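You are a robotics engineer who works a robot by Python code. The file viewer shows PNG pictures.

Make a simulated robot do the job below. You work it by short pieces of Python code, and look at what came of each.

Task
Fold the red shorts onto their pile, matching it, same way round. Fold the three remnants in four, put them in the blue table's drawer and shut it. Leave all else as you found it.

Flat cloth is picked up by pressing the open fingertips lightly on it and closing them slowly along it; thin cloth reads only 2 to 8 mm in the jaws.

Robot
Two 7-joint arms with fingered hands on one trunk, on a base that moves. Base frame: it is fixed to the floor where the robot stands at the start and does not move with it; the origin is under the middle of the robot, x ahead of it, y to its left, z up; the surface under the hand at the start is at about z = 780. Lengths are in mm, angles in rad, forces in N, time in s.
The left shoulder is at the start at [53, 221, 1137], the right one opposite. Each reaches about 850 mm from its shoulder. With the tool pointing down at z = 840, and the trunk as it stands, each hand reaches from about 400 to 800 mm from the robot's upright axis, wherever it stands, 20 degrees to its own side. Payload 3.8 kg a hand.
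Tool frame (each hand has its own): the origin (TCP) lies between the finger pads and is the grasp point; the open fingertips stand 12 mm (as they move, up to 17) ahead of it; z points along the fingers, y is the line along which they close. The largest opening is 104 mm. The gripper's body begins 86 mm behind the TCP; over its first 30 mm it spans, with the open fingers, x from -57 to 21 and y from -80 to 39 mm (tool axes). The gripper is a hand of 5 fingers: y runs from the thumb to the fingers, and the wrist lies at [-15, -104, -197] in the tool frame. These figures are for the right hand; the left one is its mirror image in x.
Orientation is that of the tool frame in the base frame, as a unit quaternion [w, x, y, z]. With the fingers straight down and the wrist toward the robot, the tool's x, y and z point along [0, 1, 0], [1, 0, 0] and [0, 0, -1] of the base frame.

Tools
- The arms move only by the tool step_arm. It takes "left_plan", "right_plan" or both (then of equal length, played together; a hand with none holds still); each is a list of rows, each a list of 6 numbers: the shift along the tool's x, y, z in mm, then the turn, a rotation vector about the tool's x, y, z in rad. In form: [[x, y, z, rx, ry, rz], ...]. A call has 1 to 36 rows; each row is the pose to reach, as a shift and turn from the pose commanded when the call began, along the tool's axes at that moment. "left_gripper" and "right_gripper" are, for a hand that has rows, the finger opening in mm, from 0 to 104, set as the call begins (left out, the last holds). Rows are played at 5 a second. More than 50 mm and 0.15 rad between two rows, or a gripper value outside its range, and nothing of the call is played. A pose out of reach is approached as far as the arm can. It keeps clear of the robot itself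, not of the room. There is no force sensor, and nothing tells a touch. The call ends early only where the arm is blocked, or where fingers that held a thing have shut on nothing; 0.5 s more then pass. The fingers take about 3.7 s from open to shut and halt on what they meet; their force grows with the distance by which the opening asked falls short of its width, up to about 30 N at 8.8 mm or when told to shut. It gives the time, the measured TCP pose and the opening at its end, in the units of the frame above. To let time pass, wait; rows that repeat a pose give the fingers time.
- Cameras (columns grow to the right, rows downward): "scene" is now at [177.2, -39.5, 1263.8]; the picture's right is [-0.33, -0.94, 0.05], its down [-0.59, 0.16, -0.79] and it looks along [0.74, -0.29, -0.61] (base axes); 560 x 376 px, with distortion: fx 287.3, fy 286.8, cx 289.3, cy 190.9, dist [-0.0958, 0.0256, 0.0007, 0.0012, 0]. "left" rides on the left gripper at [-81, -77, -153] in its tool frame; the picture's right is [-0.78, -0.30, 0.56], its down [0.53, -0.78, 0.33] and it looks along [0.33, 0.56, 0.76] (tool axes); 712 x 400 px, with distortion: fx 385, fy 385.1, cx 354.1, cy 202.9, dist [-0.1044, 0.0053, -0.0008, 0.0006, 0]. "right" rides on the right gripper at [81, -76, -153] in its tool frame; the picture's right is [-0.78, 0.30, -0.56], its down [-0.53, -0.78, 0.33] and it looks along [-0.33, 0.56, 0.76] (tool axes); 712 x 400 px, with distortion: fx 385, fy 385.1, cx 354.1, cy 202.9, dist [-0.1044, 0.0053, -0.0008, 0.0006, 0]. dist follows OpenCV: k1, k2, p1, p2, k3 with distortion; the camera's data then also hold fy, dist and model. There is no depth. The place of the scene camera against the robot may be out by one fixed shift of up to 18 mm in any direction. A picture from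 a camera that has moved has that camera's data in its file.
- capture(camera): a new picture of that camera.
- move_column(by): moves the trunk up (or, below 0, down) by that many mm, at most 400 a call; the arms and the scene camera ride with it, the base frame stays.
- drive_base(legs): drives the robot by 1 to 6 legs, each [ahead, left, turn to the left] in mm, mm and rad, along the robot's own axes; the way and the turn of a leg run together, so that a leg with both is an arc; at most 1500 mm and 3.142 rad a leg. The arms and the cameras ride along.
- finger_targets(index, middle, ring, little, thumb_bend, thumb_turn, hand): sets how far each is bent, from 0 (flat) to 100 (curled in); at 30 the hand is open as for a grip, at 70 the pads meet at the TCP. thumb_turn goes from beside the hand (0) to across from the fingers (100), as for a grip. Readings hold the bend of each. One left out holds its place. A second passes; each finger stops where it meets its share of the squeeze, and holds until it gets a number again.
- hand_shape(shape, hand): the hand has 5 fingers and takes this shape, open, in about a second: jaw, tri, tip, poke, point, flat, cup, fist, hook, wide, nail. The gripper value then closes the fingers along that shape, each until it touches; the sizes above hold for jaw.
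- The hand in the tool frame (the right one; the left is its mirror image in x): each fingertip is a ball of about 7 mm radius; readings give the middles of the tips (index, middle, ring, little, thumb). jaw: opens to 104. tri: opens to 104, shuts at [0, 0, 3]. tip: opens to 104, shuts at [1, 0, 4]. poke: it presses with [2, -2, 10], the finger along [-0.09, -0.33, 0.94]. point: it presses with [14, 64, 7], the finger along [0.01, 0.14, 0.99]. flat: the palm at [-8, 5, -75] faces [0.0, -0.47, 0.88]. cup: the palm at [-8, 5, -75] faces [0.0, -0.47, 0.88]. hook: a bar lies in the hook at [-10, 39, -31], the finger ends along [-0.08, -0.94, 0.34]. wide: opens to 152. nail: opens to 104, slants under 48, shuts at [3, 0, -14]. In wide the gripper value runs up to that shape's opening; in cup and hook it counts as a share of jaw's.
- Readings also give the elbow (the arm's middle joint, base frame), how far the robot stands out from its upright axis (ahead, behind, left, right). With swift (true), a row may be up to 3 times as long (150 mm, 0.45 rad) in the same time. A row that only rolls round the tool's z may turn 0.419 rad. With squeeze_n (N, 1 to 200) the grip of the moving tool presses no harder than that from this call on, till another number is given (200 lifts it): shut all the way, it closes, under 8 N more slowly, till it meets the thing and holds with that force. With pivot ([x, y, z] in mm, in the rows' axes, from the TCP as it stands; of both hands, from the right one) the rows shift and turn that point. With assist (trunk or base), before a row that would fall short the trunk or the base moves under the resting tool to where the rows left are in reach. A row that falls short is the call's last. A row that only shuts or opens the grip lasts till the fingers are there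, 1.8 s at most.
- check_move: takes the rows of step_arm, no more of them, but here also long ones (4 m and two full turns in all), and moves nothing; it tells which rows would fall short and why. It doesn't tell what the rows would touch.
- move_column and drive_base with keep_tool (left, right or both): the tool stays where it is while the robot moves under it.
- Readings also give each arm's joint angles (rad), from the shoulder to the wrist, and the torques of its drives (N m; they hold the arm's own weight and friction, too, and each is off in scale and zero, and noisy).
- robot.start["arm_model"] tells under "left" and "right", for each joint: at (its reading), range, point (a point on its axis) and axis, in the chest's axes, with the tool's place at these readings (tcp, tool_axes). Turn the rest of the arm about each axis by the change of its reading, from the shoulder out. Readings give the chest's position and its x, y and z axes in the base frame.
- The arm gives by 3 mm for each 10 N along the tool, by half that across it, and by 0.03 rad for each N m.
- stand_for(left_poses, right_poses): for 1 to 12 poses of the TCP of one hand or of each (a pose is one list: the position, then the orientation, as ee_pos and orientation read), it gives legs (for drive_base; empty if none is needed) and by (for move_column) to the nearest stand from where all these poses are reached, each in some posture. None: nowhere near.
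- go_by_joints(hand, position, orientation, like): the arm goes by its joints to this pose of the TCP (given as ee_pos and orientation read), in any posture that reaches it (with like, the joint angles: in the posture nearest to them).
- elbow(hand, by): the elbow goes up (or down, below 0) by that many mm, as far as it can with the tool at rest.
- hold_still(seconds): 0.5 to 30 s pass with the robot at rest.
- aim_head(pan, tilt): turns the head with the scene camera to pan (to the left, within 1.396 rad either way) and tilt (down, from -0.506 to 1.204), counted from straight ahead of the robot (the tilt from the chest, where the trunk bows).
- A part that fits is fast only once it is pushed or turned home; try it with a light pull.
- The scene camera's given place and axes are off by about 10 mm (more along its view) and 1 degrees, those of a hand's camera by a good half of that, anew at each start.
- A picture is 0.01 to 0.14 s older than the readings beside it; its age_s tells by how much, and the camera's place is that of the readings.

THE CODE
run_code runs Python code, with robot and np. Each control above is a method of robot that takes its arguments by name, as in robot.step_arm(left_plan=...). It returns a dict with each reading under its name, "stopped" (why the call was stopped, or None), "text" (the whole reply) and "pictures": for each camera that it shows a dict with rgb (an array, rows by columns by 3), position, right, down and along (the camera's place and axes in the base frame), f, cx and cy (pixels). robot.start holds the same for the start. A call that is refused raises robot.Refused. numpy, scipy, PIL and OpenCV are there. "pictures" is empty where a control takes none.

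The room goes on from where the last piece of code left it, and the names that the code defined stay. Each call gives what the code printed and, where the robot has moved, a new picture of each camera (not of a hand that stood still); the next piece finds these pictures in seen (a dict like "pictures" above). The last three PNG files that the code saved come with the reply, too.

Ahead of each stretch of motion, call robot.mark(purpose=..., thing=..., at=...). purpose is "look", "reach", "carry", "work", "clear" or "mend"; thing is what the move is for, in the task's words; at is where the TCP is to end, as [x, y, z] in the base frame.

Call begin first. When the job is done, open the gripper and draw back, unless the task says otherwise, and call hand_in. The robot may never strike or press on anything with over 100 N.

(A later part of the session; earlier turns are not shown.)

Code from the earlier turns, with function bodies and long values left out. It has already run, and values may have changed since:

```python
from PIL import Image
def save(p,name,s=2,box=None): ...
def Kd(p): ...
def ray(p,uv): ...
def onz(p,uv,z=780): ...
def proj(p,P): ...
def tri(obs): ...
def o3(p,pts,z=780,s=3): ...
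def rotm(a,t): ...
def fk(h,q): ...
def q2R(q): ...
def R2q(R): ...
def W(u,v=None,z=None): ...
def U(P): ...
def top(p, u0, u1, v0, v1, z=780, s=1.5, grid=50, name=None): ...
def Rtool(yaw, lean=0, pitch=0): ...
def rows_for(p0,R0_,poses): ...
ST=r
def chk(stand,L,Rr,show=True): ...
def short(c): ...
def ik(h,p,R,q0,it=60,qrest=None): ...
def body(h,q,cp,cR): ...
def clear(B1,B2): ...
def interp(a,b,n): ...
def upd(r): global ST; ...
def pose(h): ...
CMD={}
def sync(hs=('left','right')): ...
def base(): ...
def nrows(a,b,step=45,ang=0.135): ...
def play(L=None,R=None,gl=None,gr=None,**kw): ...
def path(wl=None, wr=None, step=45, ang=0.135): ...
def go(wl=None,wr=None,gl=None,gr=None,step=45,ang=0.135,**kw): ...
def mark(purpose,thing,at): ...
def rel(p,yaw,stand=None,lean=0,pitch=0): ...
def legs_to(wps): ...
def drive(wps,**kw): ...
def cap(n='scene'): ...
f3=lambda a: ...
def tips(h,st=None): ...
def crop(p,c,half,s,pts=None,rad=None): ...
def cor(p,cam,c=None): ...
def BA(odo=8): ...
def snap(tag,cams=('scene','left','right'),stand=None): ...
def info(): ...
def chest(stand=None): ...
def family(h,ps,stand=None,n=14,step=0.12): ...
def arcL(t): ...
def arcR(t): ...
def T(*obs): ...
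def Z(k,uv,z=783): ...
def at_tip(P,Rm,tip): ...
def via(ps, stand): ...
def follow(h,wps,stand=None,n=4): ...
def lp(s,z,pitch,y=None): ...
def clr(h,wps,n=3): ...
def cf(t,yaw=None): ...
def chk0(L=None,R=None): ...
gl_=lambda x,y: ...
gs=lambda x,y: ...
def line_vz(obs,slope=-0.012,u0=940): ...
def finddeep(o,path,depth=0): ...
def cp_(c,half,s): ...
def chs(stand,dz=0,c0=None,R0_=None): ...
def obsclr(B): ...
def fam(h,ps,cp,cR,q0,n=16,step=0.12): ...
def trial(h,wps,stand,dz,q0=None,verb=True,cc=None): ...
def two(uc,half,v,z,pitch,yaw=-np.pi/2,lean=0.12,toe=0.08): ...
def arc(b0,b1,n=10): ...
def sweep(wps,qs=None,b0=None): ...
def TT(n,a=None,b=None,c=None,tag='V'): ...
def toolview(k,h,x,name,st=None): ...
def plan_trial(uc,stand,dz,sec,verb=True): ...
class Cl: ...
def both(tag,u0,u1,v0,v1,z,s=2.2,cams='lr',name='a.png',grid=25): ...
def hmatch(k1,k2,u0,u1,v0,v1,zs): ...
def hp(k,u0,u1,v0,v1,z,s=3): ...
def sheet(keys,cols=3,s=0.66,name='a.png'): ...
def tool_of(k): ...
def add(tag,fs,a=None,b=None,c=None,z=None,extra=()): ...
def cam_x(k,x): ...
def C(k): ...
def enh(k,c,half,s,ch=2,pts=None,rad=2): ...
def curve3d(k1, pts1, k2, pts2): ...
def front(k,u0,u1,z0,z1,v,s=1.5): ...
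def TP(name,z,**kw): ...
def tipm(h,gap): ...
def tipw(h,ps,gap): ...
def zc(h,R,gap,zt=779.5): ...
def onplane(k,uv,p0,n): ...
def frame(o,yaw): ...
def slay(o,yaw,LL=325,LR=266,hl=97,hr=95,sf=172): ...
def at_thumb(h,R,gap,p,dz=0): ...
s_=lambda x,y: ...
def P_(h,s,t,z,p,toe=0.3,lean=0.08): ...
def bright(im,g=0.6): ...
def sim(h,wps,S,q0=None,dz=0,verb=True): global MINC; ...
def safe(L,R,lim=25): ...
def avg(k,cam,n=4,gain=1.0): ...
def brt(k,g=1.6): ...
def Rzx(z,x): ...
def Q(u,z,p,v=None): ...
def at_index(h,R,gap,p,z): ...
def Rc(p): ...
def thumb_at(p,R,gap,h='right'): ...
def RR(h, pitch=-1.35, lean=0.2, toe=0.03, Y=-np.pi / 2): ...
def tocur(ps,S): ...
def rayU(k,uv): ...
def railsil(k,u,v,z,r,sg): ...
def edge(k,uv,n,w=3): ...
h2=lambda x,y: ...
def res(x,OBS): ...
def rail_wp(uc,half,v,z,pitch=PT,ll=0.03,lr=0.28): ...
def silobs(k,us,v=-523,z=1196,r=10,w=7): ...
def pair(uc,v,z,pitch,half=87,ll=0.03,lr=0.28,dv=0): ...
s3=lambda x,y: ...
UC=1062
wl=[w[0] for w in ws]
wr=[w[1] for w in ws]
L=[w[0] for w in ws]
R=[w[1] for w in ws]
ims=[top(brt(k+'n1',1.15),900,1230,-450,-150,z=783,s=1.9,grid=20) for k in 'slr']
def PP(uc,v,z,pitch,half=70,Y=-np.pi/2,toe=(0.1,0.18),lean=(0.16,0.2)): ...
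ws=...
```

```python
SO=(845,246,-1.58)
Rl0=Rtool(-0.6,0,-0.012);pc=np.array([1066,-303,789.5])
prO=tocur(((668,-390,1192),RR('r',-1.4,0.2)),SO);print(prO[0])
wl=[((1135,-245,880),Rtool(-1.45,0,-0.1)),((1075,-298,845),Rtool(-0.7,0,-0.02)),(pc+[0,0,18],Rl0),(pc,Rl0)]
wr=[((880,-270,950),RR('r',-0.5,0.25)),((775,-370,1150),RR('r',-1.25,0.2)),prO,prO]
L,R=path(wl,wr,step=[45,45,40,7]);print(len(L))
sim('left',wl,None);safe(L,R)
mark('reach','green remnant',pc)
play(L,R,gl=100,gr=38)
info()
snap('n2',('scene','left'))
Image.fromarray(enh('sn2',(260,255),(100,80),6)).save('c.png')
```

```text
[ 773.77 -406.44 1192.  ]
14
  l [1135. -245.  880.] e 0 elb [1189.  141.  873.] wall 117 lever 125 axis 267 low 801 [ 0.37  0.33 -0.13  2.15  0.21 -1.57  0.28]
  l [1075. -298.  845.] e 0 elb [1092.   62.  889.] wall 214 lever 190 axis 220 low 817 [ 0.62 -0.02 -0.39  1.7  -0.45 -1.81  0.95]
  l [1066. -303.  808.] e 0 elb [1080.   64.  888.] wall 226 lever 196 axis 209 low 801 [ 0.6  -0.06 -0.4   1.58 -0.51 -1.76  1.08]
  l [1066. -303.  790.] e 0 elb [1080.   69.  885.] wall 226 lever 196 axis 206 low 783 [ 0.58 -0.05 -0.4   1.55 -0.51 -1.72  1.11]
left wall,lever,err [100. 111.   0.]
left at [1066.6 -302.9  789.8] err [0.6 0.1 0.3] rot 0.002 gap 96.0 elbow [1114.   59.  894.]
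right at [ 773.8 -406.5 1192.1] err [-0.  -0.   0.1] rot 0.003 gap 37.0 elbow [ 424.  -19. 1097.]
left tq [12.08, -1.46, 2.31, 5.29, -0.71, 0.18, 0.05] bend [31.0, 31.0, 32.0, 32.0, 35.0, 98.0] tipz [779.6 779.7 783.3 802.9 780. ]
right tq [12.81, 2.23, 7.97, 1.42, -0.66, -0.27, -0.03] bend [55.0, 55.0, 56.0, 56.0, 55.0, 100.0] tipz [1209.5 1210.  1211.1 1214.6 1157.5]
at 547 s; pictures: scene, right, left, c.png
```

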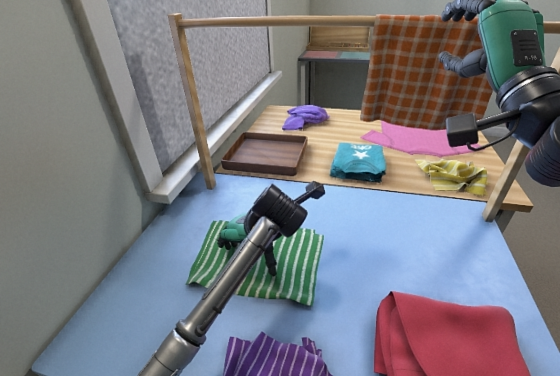

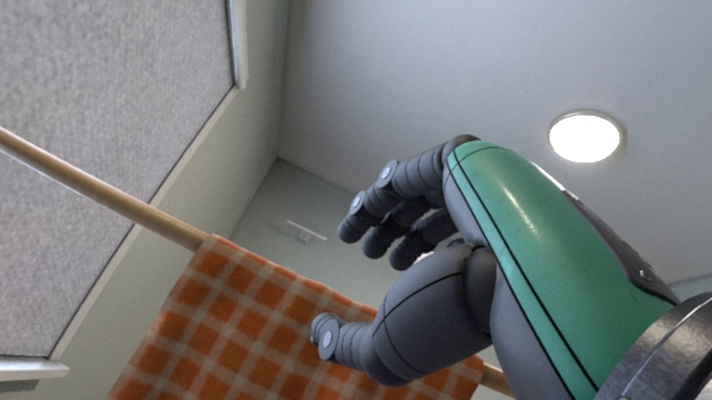

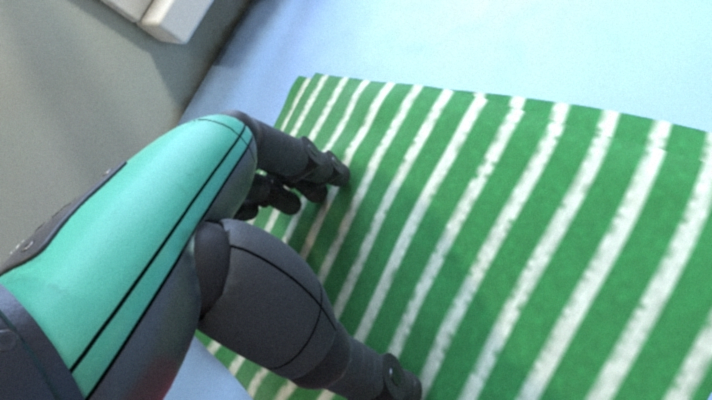

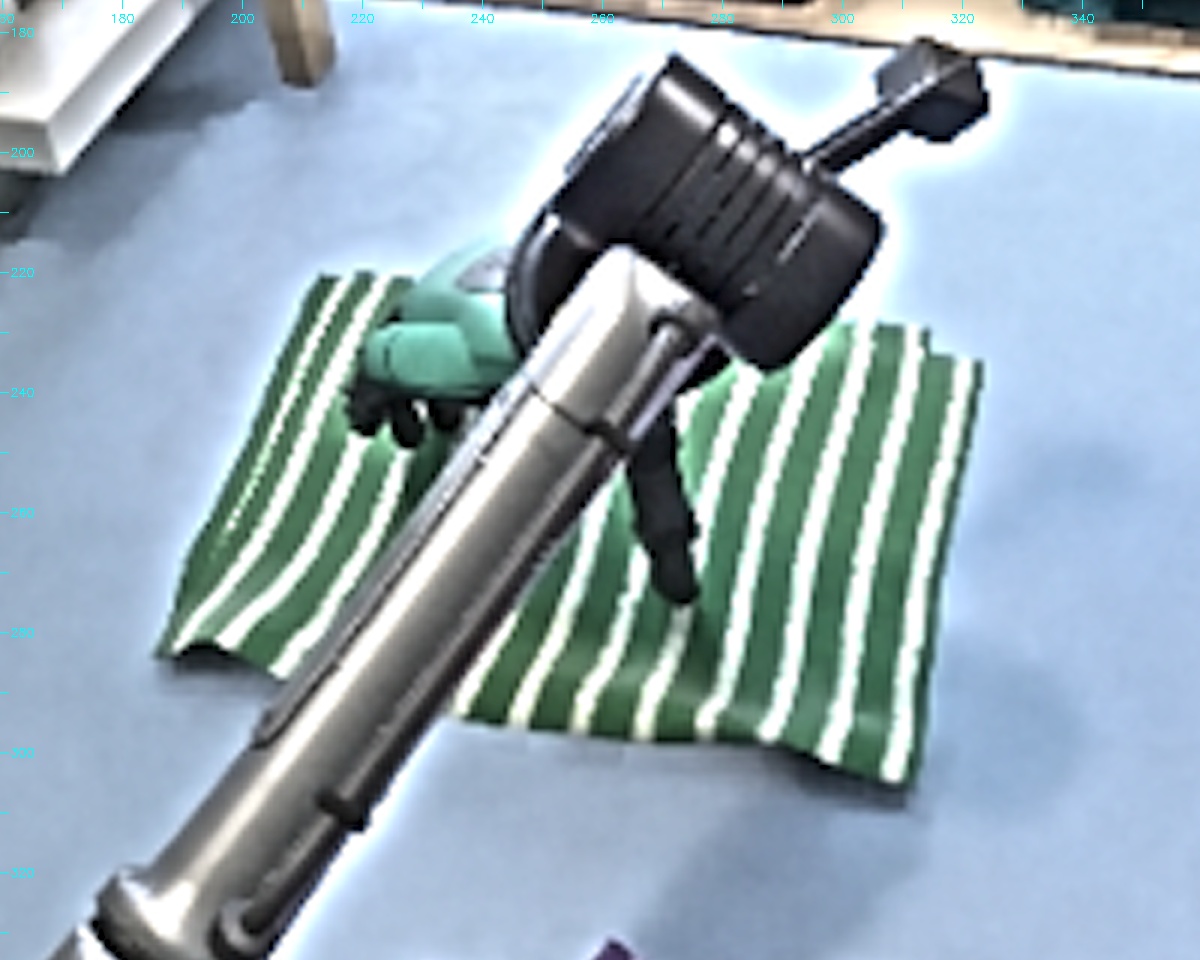

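```python
z=787.8
wl=[((1068,-303,z),Rtool(-0.61,0,-0.012)),((1110,-308,z),Rtool(-1.2,0,-0.012)),((1158,-285,z),Rtool(-1.9,0,-0.012)),((1168,-240,z),Rtool(-2.1,0,-0.012))]
L,R=path(wl,None,step=16,ang=0.11);print(len(L))
safe(L,None)
mark('work','green remnant',(1168,-150,z))
play(L,None)
info()
snap('n3',('scene','left'))
ims=[top(brt(k+'n3',1.15),1020,1320,-400,-80,z=783,s=2.5,grid=20) for k in 'sl']
Image.fromarray(np.hstack(ims)).save('a.png')
```

```text
17
left wall,lever,err [14. 10.  0.]
Traceback (most recent call last):
  File "code270", line 4, in <module>
    safe(L,None)
    ~~~~^^^^^^^^
  File "code199", line 15, in safe
    sim('left',L,None,verb=False);print('left wall,lever,err',np.round(MINC));assert min(MINC[:2])>lim
                                                                                     ^^^^^^^^^^^^^^^^^
AssertionError
at 547 s; pictures: none, as the robot has not moved
```

```python
print(np.round(ST['left_joint angles'],2))
q=sim('left',L[1::2]+[((1168,-150,z),Rtool(-2.1,0,-0.012))],None)
print('--')
q=sim('left',wl+[((1168,-150,z),Rtool(-2.1,0,-0.012))],None)
```

```text
[ 0.64  0.07 -0.52  1.55 -0.35 -1.77  1.22]
  l [1075. -304.  788.] e 0 elb [1128.   67.  890.] wall 178 lever 172 axis 245 low 781 [ 0.62  0.12 -0.52  1.6  -0.29 -1.71  1.13]
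  l [1089. -306.  788.] e 0 elb [1154.   80.  888.] wall 152 lever 155 axis 260 low 781 [ 0.59  0.21 -0.49  1.67 -0.17 -1.6   0.97]
  l [1103. -307.  788.] e 0 elb [1178.   91.  890.] wall 128 lever 133 axis 276 low 781 [ 0.56  0.3  -0.46  1.71 -0.02 -1.49  0.8 ]
  l [1117. -305.  788.] e 0 elb [1203.  103.  895.] wall 103 lever 108 axis 294 low 781 [ 0.54  0.39 -0.42  1.75  0.15 -1.38  0.61]
  l [1131. -298.  788.] e 0 elb [1228.  116.  902.] wall 78 lever 83 axis 312 low 781 [ 0.51  0.48 -0.39  1.77  0.34 -1.29  0.4 ]
  l [1144. -292.  788.] e 0 elb [1250.  125.  912.] wall 56 lever 59 axis 330 low 781 [ 0.5   0.57 -0.36  1.76  0.56 -1.21  0.17]
  l [1158. -285.  788.] e 0 elb [1267.  129.  923.] wall 39 lever 38 axis 345 low 781 [ 0.5   0.64 -0.34  1.71  0.78 -1.17 -0.09]
  l [1165. -255.  788.] e 0 elb [1284.  153.  930.] wall 22 lever 18 axis 356 low 781 [ 0.42  0.72 -0.29  1.78  0.92 -1.16 -0.23]
  l [1168. -150.  788.] e 0 elb [1319.  252.  959.] wall -13 lever -24 axis 364 low 781 [-0.05  0.92 -0.02  2.13  1.04 -1.06 -0.23]
--
  l [1068. -303.  788.] e 0 elb [1115.   61.  893.] wall 191 lever 179 axis 239 low 781 [ 0.64  0.08 -0.52  1.55 -0.34 -1.76  1.21]
  l [1110. -308.  788.] e 0 elb [1190.   96.  892.] wall 116 lever 122 axis 285 low 781 [ 0.55  0.34 -0.44  1.73  0.06 -1.43  0.7 ]
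  l [1158. -285.  788.] e 0 elb [1268.  129.  924.] wall 38 lever 37 axis 346 low 781 [ 0.51  0.64 -0.34  1.71  0.78 -1.17 -0.08]
  l [1168. -240.  788.] e 0 elb [1293.  165.  935.] wall 13 lever 9 axis 362 low 781 [ 0.38  0.76 -0.27  1.81  1.   -1.15 -0.3 ]
  l [1168. -150.  788.] e 0 elb [1319.  252.  960.] wall -13 lever -25 axis 364 low 781 [-0.05  0.92 -0.02  2.13  1.04 -1.05 -0.23]
at 547 s; pictures: none, as the robot has not moved
```

```python
mark('work','green remnant',(1168,-150,z))
play(L[:10],None)
upd(robot.elbow(hand='left',by=-45));print(U(ST['left_elbow']),np.round(ST['left_joint angles'],2),pose('left')[0])
snap('n3',('scene','left'))
ims=[top(brt(k+'n3',1.15),960,1300,-480,-120,z=783,s=2.3,grid=20) for k in 'sl']
Image.fromarray(np.hstack(ims)).save('a.png')
q=sim('left',wl[2:]+[((1168,-150,z),Rtool(-2.1,0,-0.012))],None)
```

```text
left at [1131.3 -298.2  789.1] err [ 0.7 -0.1  1.3] rot 0.001 gap 92.3 elbow [1234.  114.  905.]
[1130.26  116.31  866.1 ] [ 0.42  0.11 -0.07  1.78  0.1  -1.37  0.05] [1132.27 -297.88  790.1 ]
  l [1158. -285.  788.] e 0 elb [1175.  121.  875.] wall 113 lever 137 axis 261 low 781 [ 0.43  0.25 -0.    1.72  0.52 -1.38 -0.38]
  l [1168. -240.  788.] e 0 elb [1195.  152.  873.] wall 85 lever 120 axis 270 low 781 [ 0.33  0.33  0.06  1.81  0.72 -1.45 -0.57]
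  l [1168. -150.  788.] e 0 elb [1192.  238.  864.] wall 85 lever 124 axis 253 low 781 [ 0.02  0.34  0.2   2.13  0.78 -1.48 -0.56]
at 551 s; pictures: scene, left, a.png
```

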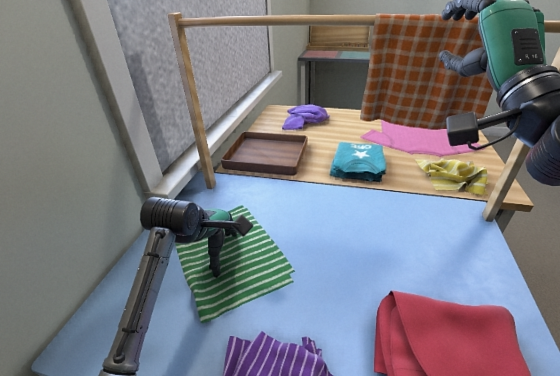

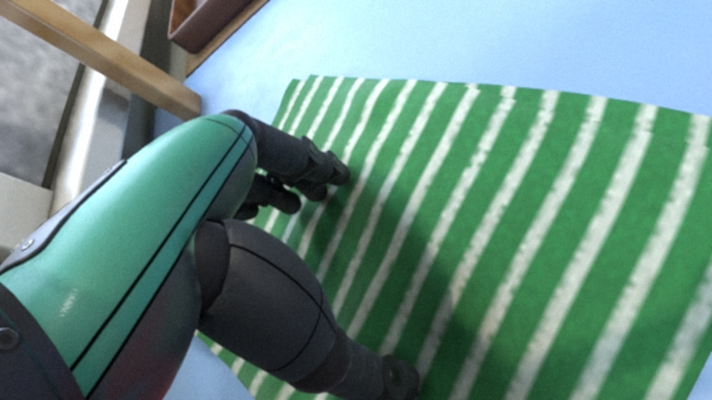

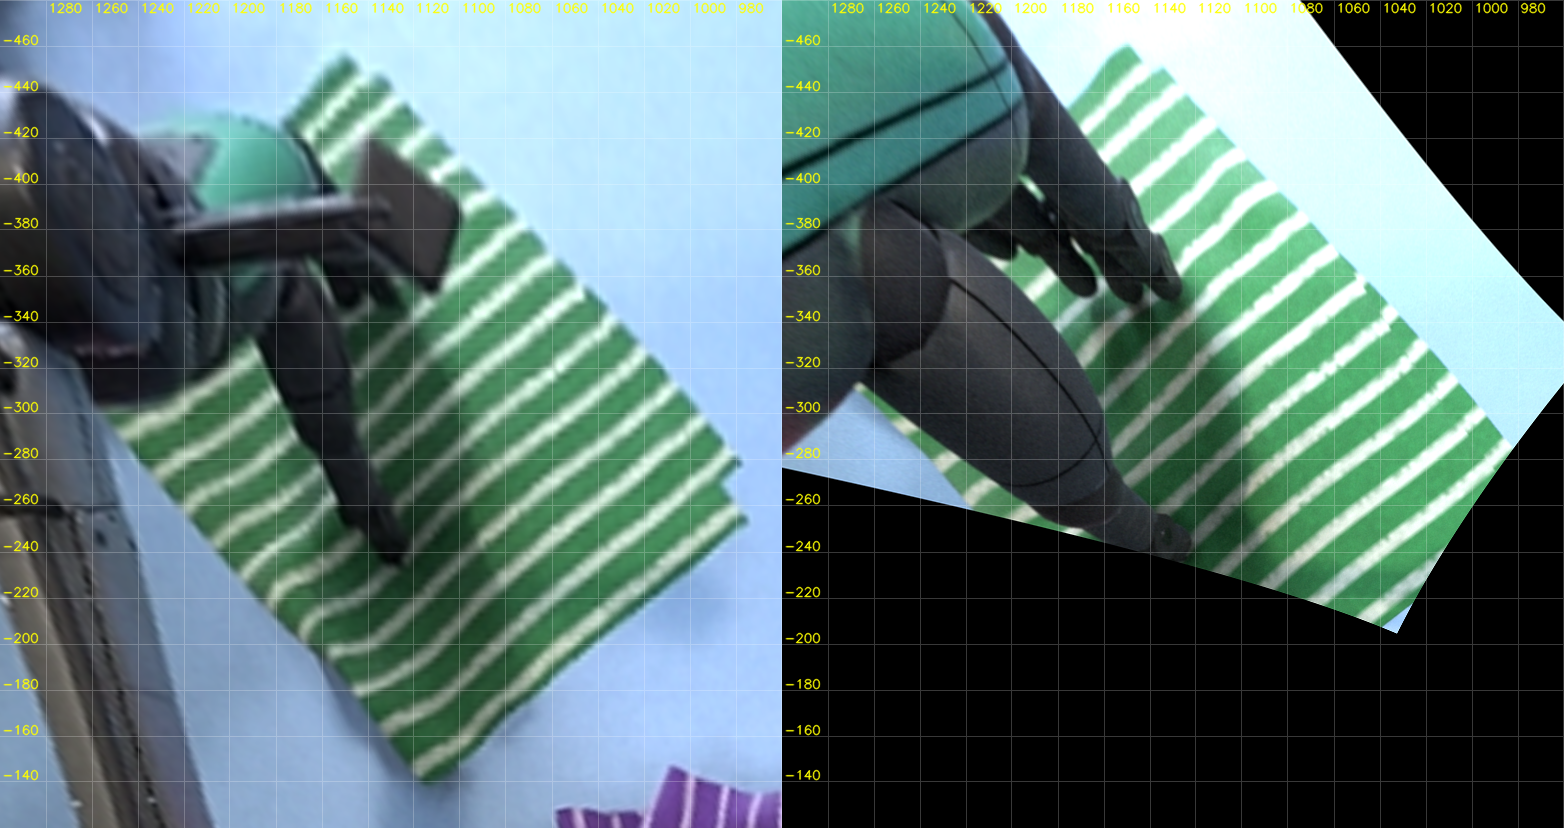

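```python
CMD['left']=(np.array([1131.3,-298.2,789.1]),CMD['left'][1])
z=787.8
wl=[((1136,-296,z),Rtool(-1.56,0,-0.012)),((1162,-280,z),Rtool(-1.92,0,-0.012)),((1174,-240,z),Rtool(-2.12,0,-0.012)),((1172,-152,z),Rtool(-2.12,0,-0.012))]
L,R=path(wl,None,step=16,ang=0.11);print(len(L))
safe(L,None)
play(L,None)
info()
snap('n4',('scene','left'))
ims=[top(brt(k+'n4',1.15),1000,1320,-320,10,z=783,s=2.4,grid=20) for k in 'sl']
Image.fromarray(np.hstack(ims)).save('a.png')
```

```text
14
left wall,lever,err [ 78. 117.   0.]
left at [1172.8 -152.6  790. ] err [ 0.8 -0.6  2.2] rot 0.008 gap 94.6 elbow [1215.  241.  874.]
left tq [3.24, 2.55, 2.52, 3.76, 0.11, -0.08, -0.03] bend [31.0, 32.0, 32.0, 32.0, 36.0, 98.0] tipz [779.9 779.8 783.7 803.4 779.2]
right tq [12.99, 2.84, 7.96, 1.73, -0.65, -0.32, 0.0] bend [55.0, 55.0, 56.0, 56.0, 55.0, 100.0] tipz [1209.6 1210.1 1211.2 1214.7 1157.6]
at 557 s; pictures: scene, left, a.png
```

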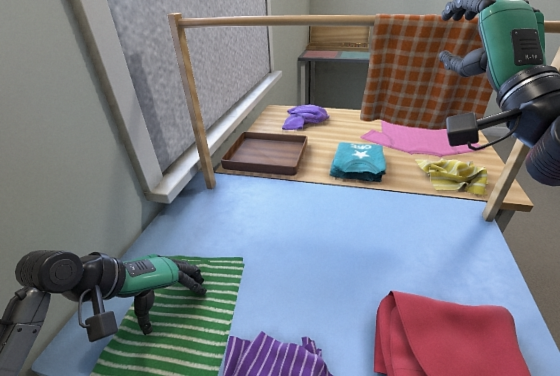

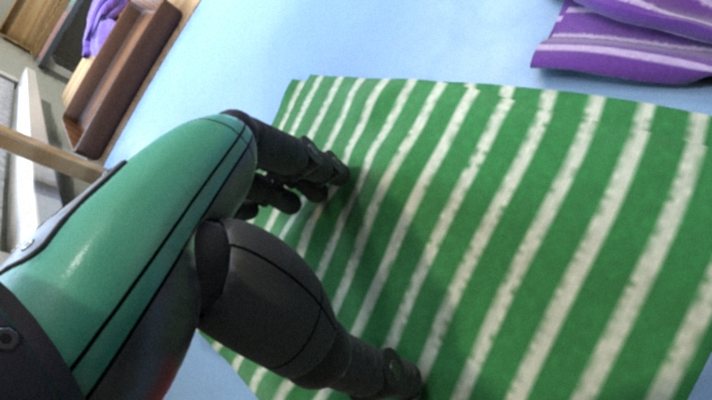

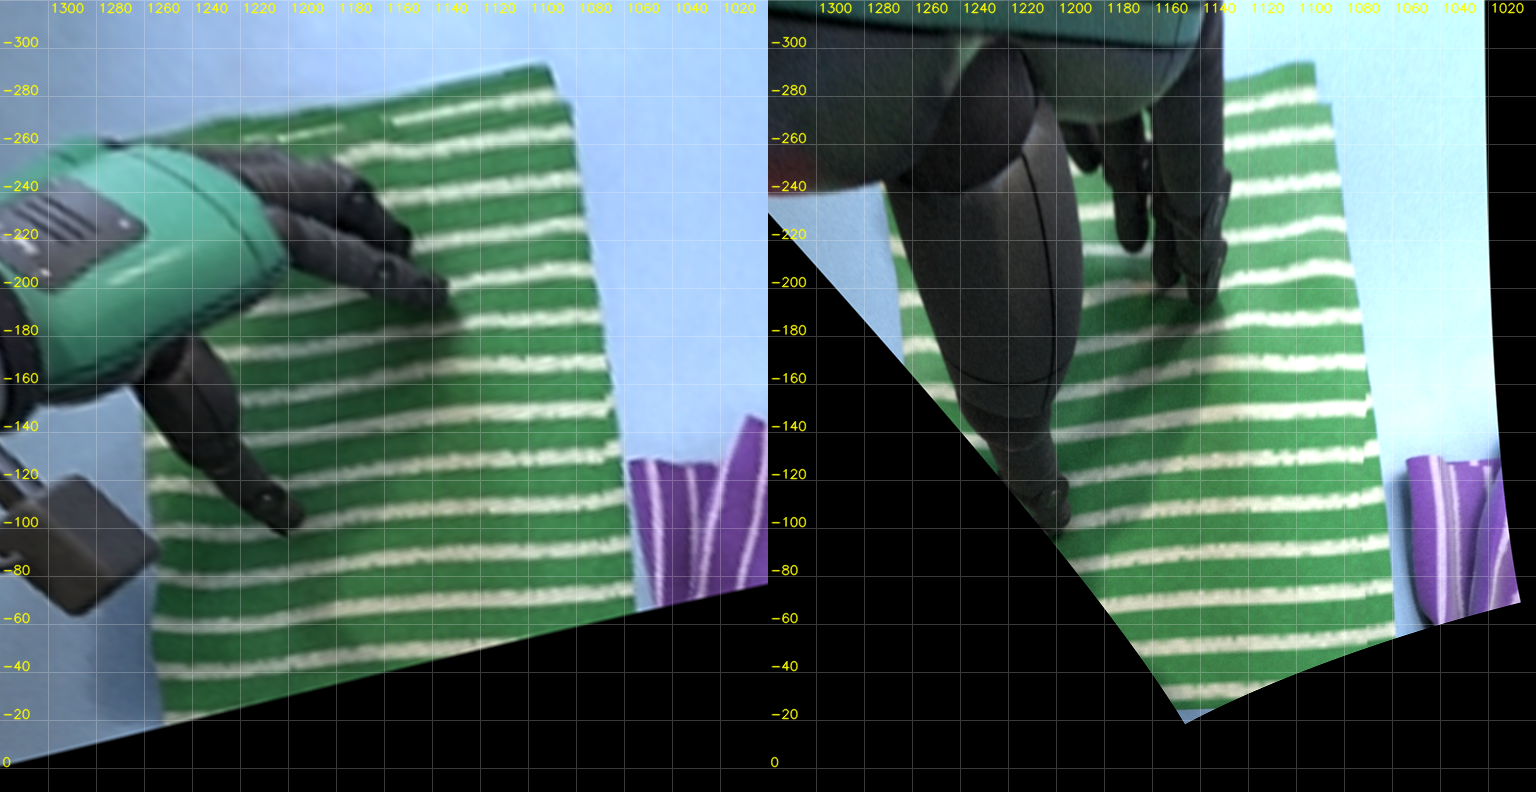

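```python
plO=tocur(((842,-390,1192),RR('l',-1.4,0.1)),SO);print(plO[0])
wl=[((1172,-153,825),Rtool(-2.1,0,-0.02)),((1110,-250,960),Rtool(-1.85,-0.03,-0.55)),plO]
L,R=path(wl,None,step=[18,45,45]);print(len(L))
sim('left',wl,None);safe(L,None)
mark('reach','orange remnant',plO[0])
play(L,None,gl=38)
sweep([SO])
drive([SO])
snap('p0');sync()
print(pose('left')[0],pose('right')[0],base())
save(C('sp0'),'s.png',2);save(C('lp0'),'l.png',2);save(C('rp0'),'r.png',2)
```

```text
[ 946.31 -383.89 1192.  ]
15
  l [1172. -153.  825.] e 0 elb [1221.  229.  877.] wall 80 lever 99 axis 283 low 805 [ 0.06  0.45  0.2   2.17  0.86 -1.51 -0.46]
  l [1110. -250.  960.] e 0 elb [1159.  177.  857.] wall 139 lever 154 axis 228 low 785 [ 0.22  0.21  0.13  2.3   0.63 -1.22 -0.22]
  l [ 946. -384. 1192.] e 0 elb [1002.   68.  902.] wall 239 lever 219 axis 152 low 830 [ 0.58 -0.33 -0.34  1.89 -0.7  -0.38  0.37]
left wall,lever,err [80. 99.  0.]
left at [ 945.2 -384.1 1189.7] err [-1.1 -0.3 -2.3] rot 0.002 gap 38.2 elbow [1113.   30.  914.]
(845, 246, -1.58) wall,pole,post,table(axis),lampfoot(axis),lowest [ 197. 1750.  133.    0. 2300.  842.]
base [843.25 241.09  -1.58] stands out [660.0, 370.0, 360.0, 540.0]
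[ 842.78 -391.22 1190.  ] [ 668.99 -391.   1192.  ] [843.25 241.09  -1.58]
at 562 s; pictures: scene, right, left, s.png, l.png, r.png
```

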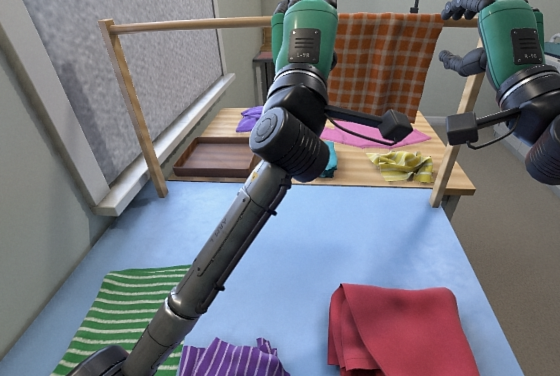

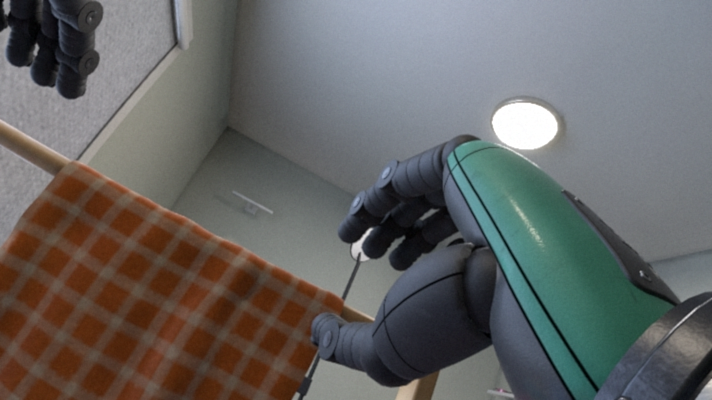

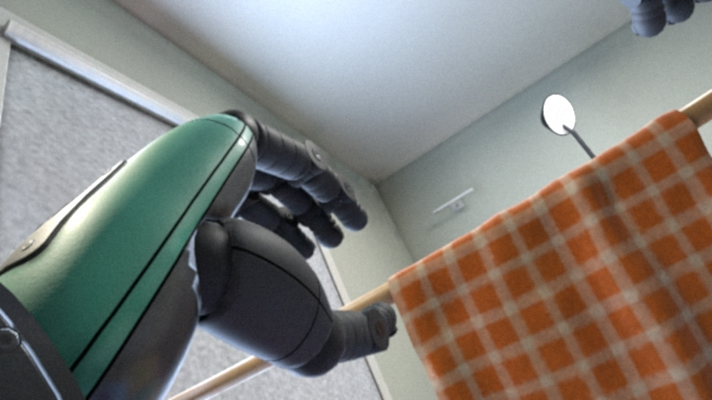

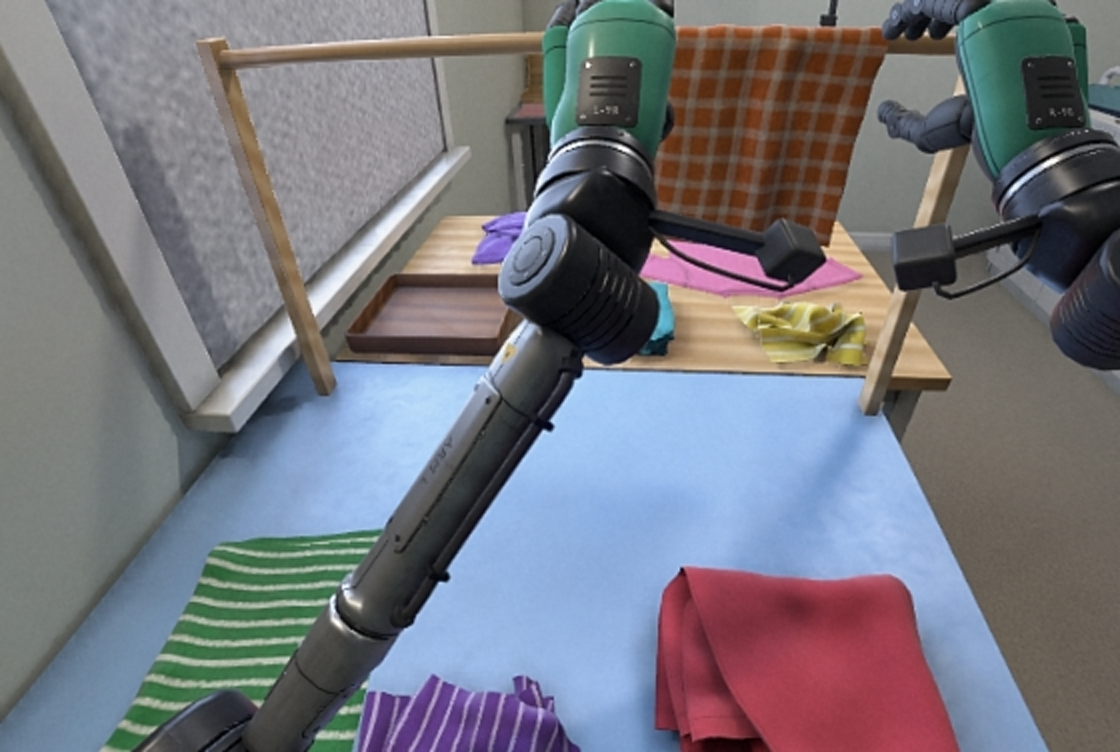

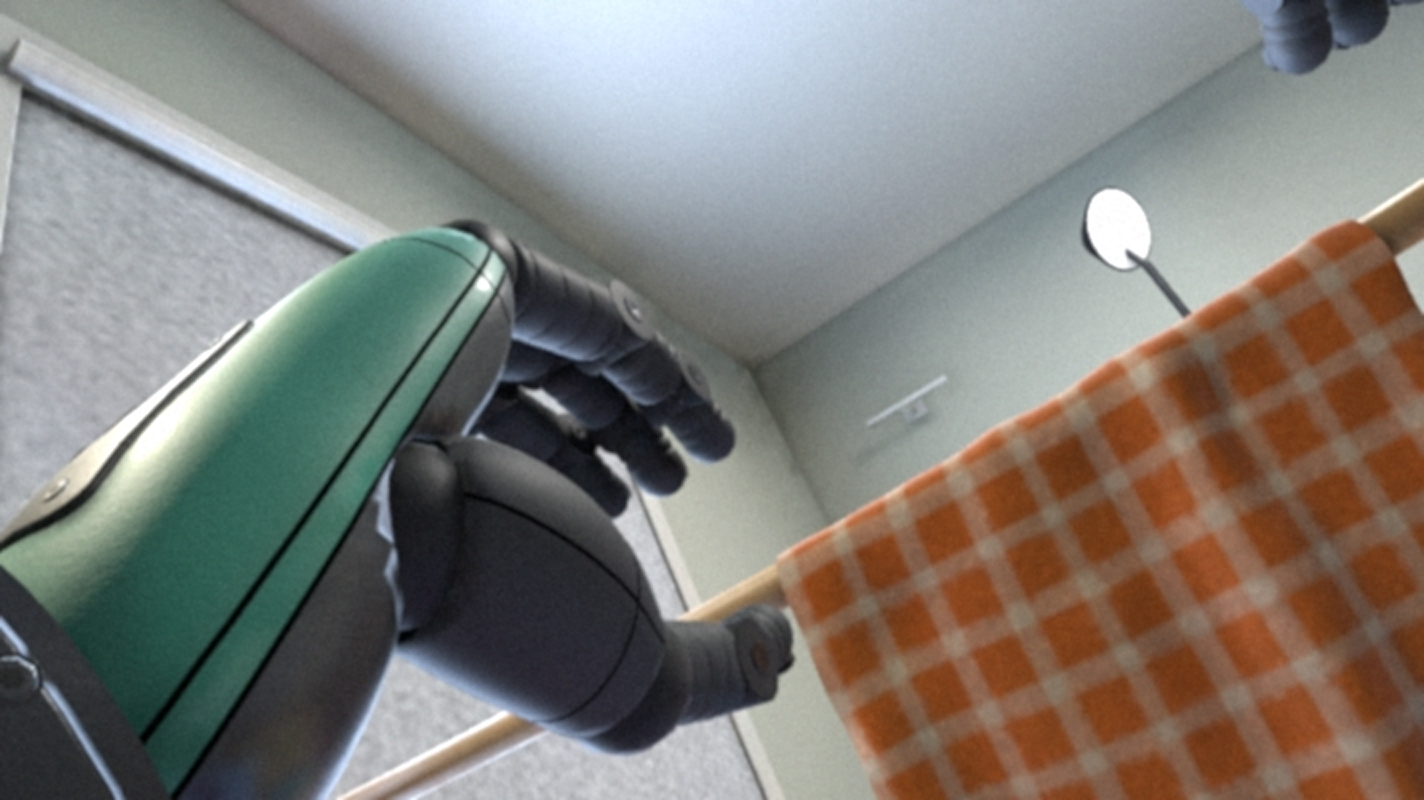

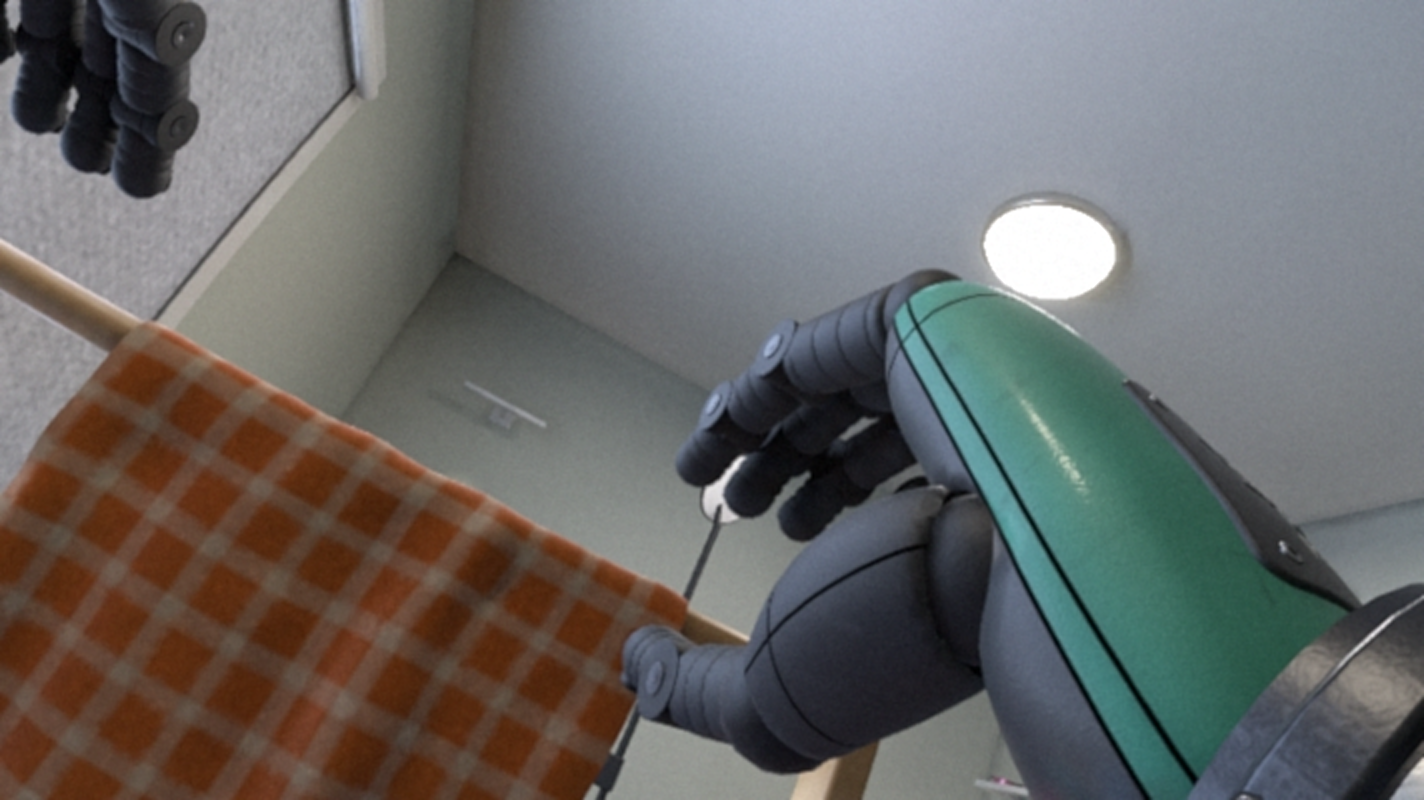

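```python
ims=[front(k,610,900,980,1220,-514,s=2) for k in ('sp0','lp0','rp0')]
Image.fromarray(np.hstack(ims)).save('a.png')
for k,us in [('lp0',(860,840,820,700,670,650)),('rp0',(860,840,800,700,670,650)),('sp0',(780,740,700,660))]:
    silobs(k,us,w=3 if k[0]=='s' else 8)
print('ends',T(('lp0',h2(1356,219)),('rp0',h2(689,599)),('sp0',h2(884,30))),T(('lp0',h2(778,556)),('rp0',h2(148,322))))
for k,us in [('lp0',(890,900,1000,1020,625,615)),('rp0',(890,905,920,625,615)),('sp0',(1000,1100,1200))]:
    for sg in (1,-1):
        o=[]
        for u in us:
            p=railsil(k,u,-523,1196,8,sg);q=railsil(k,u+5,-523,1196,8,sg);t=(q-p)/np.linalg.norm(q-p);e=edge(k,p,np.array([-t[1],t[0]]),4 if k[0]!='s' else 2.2)
            oo,d=rayU(k,e);nn=np.cross([1,0,0],d);nn/=np.linalg.norm(nn);nn*=np.sign(nn[2]);o.append(round((oo-np.array([u,-523,1196]))@nn,1))
        print(k,sg,us,o,np.round(nn,2))
```

```text
lp0 860 [399. 274.] n [0.23 0.97] tangent offset 11.8
lp0 840 [419. 259.] n [0.23 0.97] tangent offset 13.6
lp0 820 [442. 247.] n [0.23 0.97] tangent offset 13.7
lp0 700 [586. 164.] n [0.23 0.97] tangent offset 13.1
lp0 670 [623. 141.] n [0.23 0.97] tangent offset 13.6
lp0 650 [647. 126.] n [0.24 0.97] tangent offset 14.3
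rp0 860 [ 86. 167.] n [0.19 0.98] tangent offset 8.3
rp0 840 [109. 180.] n [0.19 0.98] tangent offset 8.2
rp0 800 [155. 204.] n [0.19 0.98] tangent offset 8.5
rp0 700 [269. 264.] n [0.2  0.98] tangent offset 9.6
rp0 670 [303. 280.] n [0.2  0.98] tangent offset 10.3
rp0 650 [325. 290.] n [0.2  0.98] tangent offset 11.0
sp0 780 [360.  13.] n [-0.08  1.  ] tangent offset 10.3
sp0 740 [383.  14.] n [-0.08  1.  ] tangent offset 9.4
sp0 700 [405.  14.] n [-0.08  1.  ] tangent offset 8.6
sp0 660 [428.  14.] n [-0.08  1.  ] tangent offset 9.2
ends (array([ 637. , -506.1, 1205.3]), [3.7, 1.5, 5.1]) (array([ 864.8, -508. , 1203.1]), [2.4, 2.4])
lp0 1 (890, 900, 1000, 1020, 625, 615) [np.float64(6.1), np.float64(6.2), np.float64(4.5), np.float64(7.5), np.float64(10.8), np.float64(10.6)] [-0.    0.22  0.97]
lp0 -1 (890, 900, 1000, 1020, 625, 615) [np.float64(-5.6), np.float64(-7.6), np.float64(-6.1), np.float64(-5.7), np.float64(-5.2), np.float64(-5.2)] [-0.    0.17  0.99]
rp0 1 (890, 905, 920, 625, 615) [np.float64(7.1), np.float64(6.9), np.float64(6.9), np.float64(7.0), np.float64(7.0)] [-0.    0.19  0.98]
rp0 -1 (890, 905, 920, 625, 615) [np.float64(-9.6), np.float64(-9.6), np.float64(-9.6), np.float64(-10.0), np.float64(-6.6)] [-0.    0.15  0.99]
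sp0 1 (1000, 1100, 1200) [np.float64(7.9), np.float64(7.2), np.float64(7.4)] [-0.   -0.08  1.  ]
sp0 -1 (1000, 1100, 1200) [np.float64(-10.3), np.float64(-10.0), np.float64(-7.8)] [-0.   -0.11  0.99]
at 562 s; pictures: a.png
```

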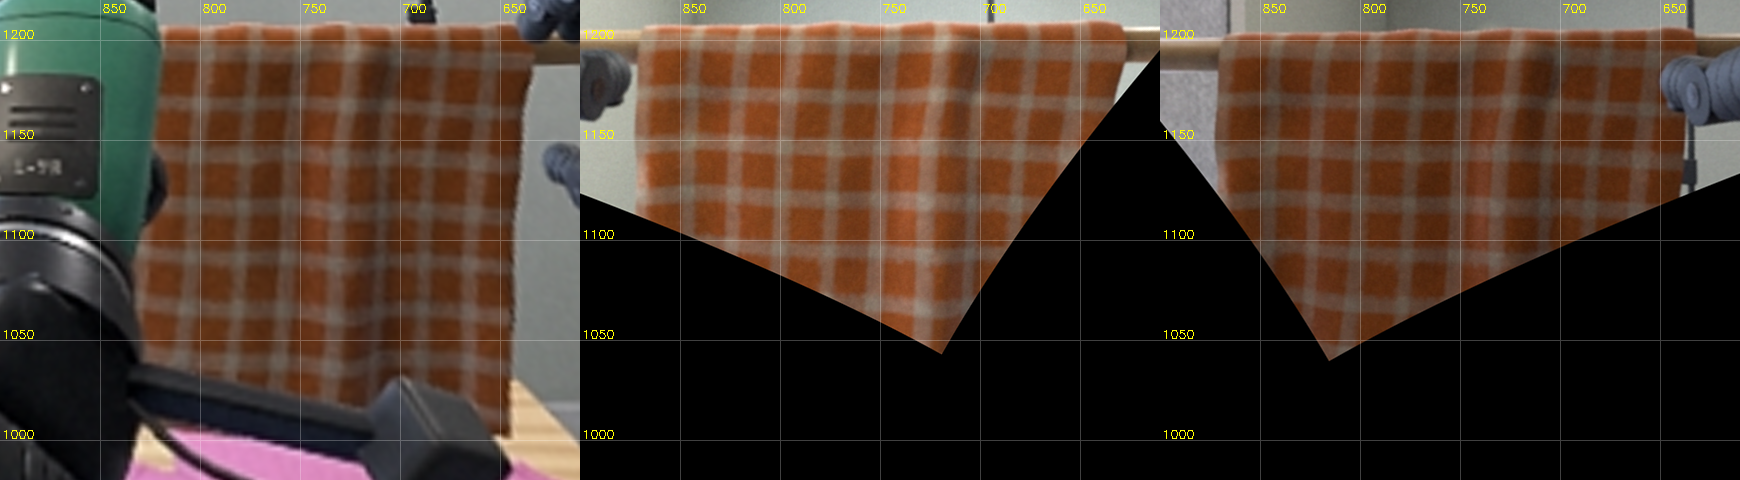

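```python
sync()
RLo=RR('l',-1.52,0.25);RRo=RR('r',-1.75,0.1)
a=(np.array([837,-482,1198.]),RLo);b=(np.array([665,-482,1198.]),RRo)
a2=(np.array([837,-527,1198.]),RLo);b2=(np.array([665,-529,1198.]),RRo)
L,R=path([a],[b],step=30);print(len(L))
sim('left',[a,a2],None);sim('right',[b,b2],None)
safe(L+[a2],R+[b2])
mark('reach','orange remnant',b2[0])
play(L,R)
snap('p1')
for k,us in [('lp1',(850,835,820,750,700)),('rp1',(800,750,700,680,665,650)),('sp1',(780,740,700))]:
    silobs(k,us,w=3 if k[0]=='s' else 9)
ims=[front(k,610,900,1080,1220,-515,s=3) for k in ('lp1','rp1')]
Image.fromarray(np.hstack(ims)).save('a.png')
ims=[front(k,610,900,1080,1220,-515,s=3) for k in ('lp0','rp0')]
Image.fromarray(np.hstack(ims)).save('b.png')
```

```text
4
  l [ 837. -482. 1198.] e 0 elb [1015.  -26.  942.] wall 265 lever 240 axis 245 low 870 [ 0.88 -0.13 -0.32  1.45 -1.41 -0.14  1.47]
  l [ 837. -527. 1198.] e 0 elb [1042.  -62.  984.] wall 264 lever 238 axis 290 low 912 [ 1.08 -0.02 -0.48  1.19 -1.77 -0.27  2.05]
  r [ 665. -482. 1198.] e 0 elb [ 451.  -35. 1061.] wall 615 lever 670 axis 408 low 989 [ 1.36  0.71 -1.27  1.43 -1.38 -0.94  2.41]
  r [ 665. -529. 1198.] e 0 elb [ 487.  -60. 1069.] wall 615 lever 670 axis 394 low 997 [ 1.43  0.56 -1.3   1.15 -1.47 -0.91  2.57]
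left wall,lever,err [245. 225.   0.]
left at [ 837.1 -482.9 1197.6] err [ 0.1 -0.9 -0.4] rot 0.007 gap 38.2 elbow [1086.  -52.  971.]
right at [ 665.1 -482.7 1197. ] err [ 0.1 -0.7 -1. ] rot 0.001 gap 37.0 elbow [ 451.  -35. 1062.]
lp1 850 [353. 279.] n [0.36 0.93] tangent offset 11.2
lp1 835 [377. 268.] n [0.36 0.93] tangent offset 11.0
lp1 820 [401. 256.] n [0.36 0.93] tangent offset 11.1
lp1 750 [517. 200.] n [0.36 0.93] tangent offset 10.4
lp1 700 [600. 157.] n [0.36 0.93] tangent offset 11.0
rp1 800 [ 86. 177.] n [0.5  0.86] tangent offset 5.6
rp1 750 [177. 224.] n [0.51 0.86] tangent offset 6.2
rp1 700 [263. 266.] n [0.51 0.86] tangent offset 7.1
rp1 680 [295. 281.] n [0.51 0.86] tangent offset 7.9
rp1 665 [318. 292.] n [0.51 0.86] tangent offset 8.0
rp1 650 [341. 302.] n [0.52 0.86] tangent offset 8.9
sp1 780 [360.  14.] n [-0.08  1.  ] tangent offset 9.7
sp1 740 [382.  14.] n [-0.08  1.  ] tangent offset 9.7
sp1 700 [405.  15.] n [-0.08  1.  ] tangent offset 8.9
at 563 s; pictures: scene, right, left, a.png, b.png
```

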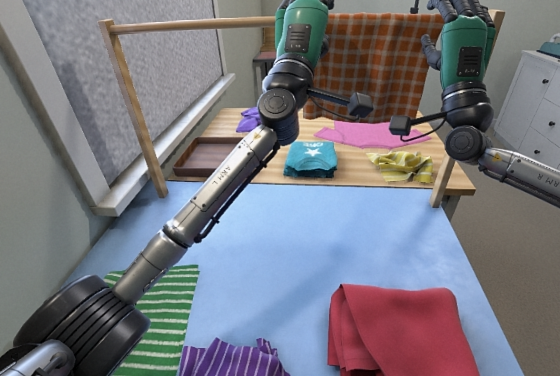

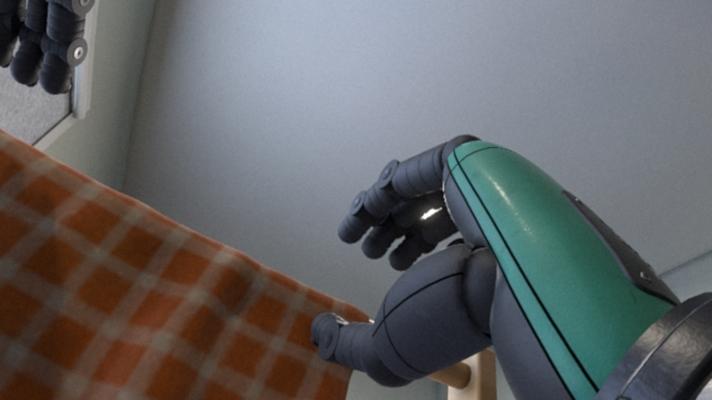

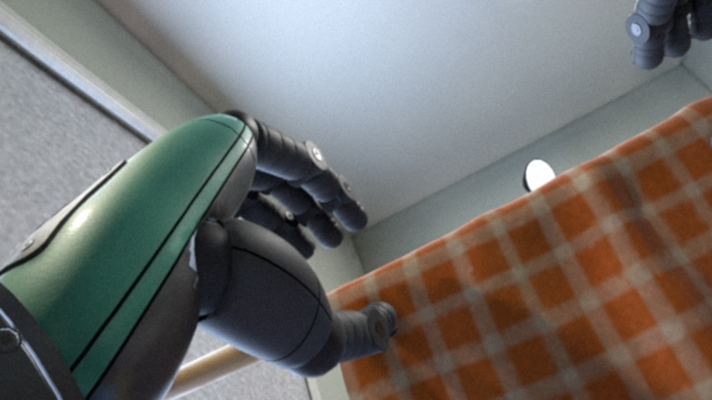

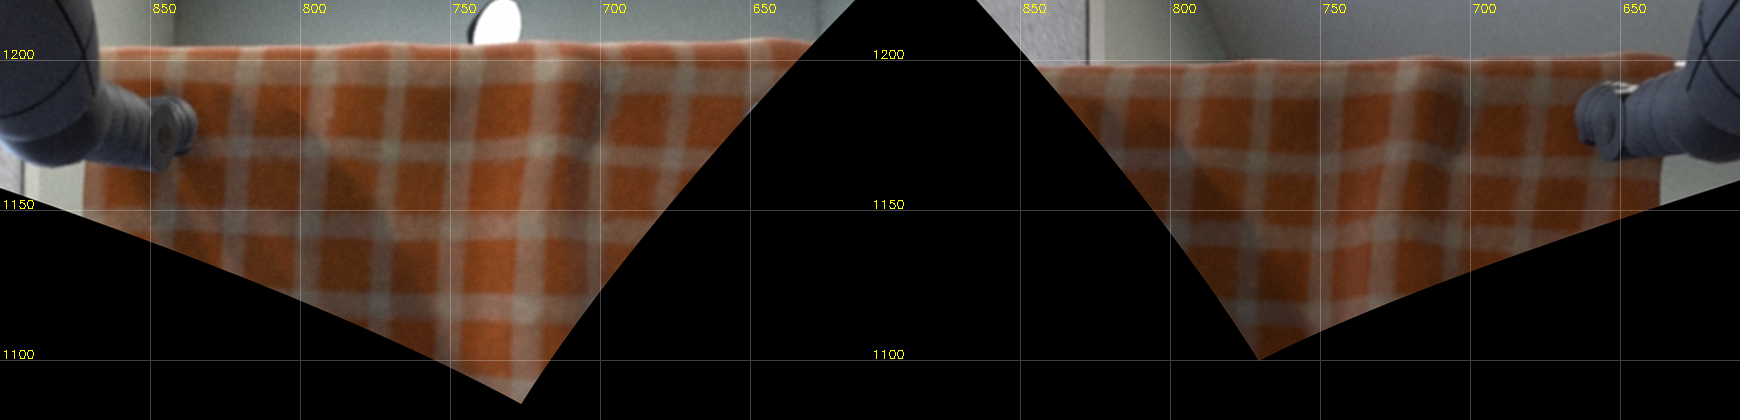

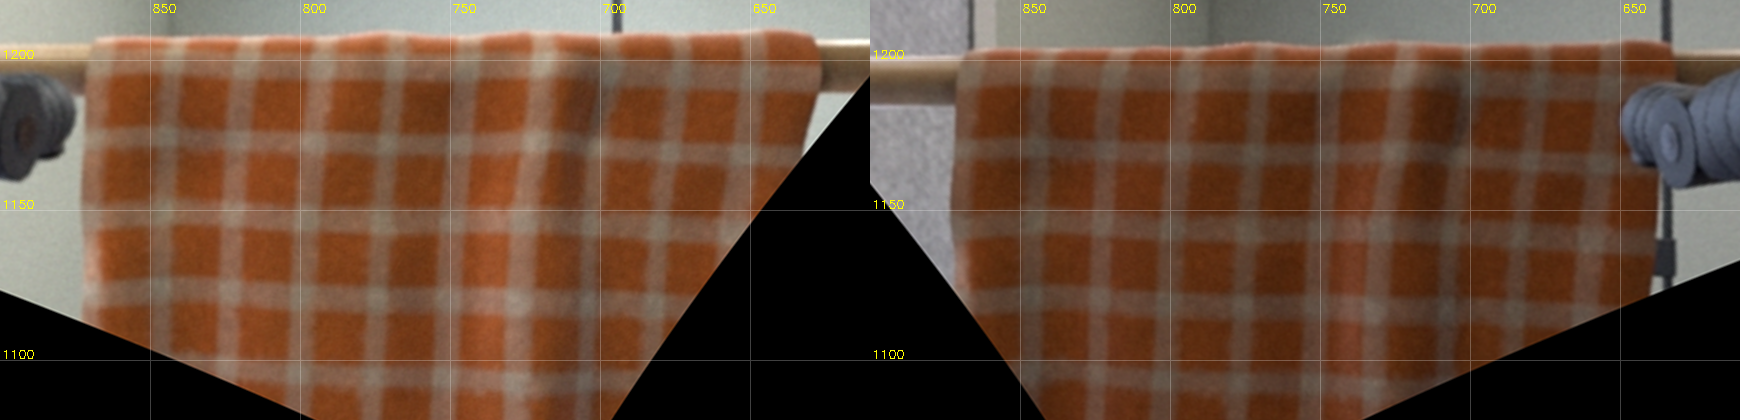

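```python
aG=(np.array([838,-527,1200.]),RLo);bG=(np.array([664,-528,1197.]),RRo)
L,R=path([aG],[bG],step=14)
safe(L,R)
play(L,R)
play([aG]*3,[bG]*3,gl=0,gr=0,squeeze_n=8)
info()
for h in('left','right'):print(np.round(U(tips(h)),1))
snap('p2')
Image.fromarray(np.hstack([enh('lp2',(370,270),(110,110),4),enh('rp2',(340,270),(110,110),4)])).save('b.png')
```

```text
left wall,lever,err [223. 226.   0.]
left at [ 838.1 -526.1 1200.4] err [0.1 0.9 0.4] rot 0.006 gap 38.2 elbow [1080.  -75. 1008.]
right at [ 663.7 -527.9 1196.9] err [-0.3  0.1 -0.1] rot 0.001 gap 37.0 elbow [ 487.  -60. 1069.]
left at [ 838.3 -525.5 1204. ] err [0.3 1.5 4. ] rot 0.005 gap 0.2 elbow [1081.  -76. 1009.]
right at [ 663.5 -527.6 1198.7] err [-0.5  0.4  1.7] rot 0.008 gap 6.1 elbow [ 485.  -60. 1070.]
left tq [14.06, -0.87, 4.1, 3.91, -0.04, 0.06, -0.04] bend [64.0, 70.0, 70.0, 70.0, 67.0, 100.0] tipz [1204.  1201.6 1200.9 1207.3 1173.5]
right tq [15.58, 1.7, 5.6, 2.03, -0.09, -0.22, 0.16] bend [66.0, 66.0, 66.0, 69.0, 67.0, 100.0] tipz [1203.6 1203.8 1203.  1200.8 1175. ]
[[ 829.6 -529.2 1211. ]
 [ 846.5 -534.7 1208.6]
 [ 866.1 -534.6 1207.9]
 [ 882.5 -525.4 1214.3]
 [ 837.6 -529.1 1180.5]]
[[ 669.8 -530.2 1210.6]
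 [ 652.6 -531.4 1210.8]
 [ 636.  -529.6 1210. ]
 [ 620.7 -518.3 1207.8]
 [ 664.1 -535.2 1182. ]]
at 568 s; pictures: scene, right, left, b.png
```

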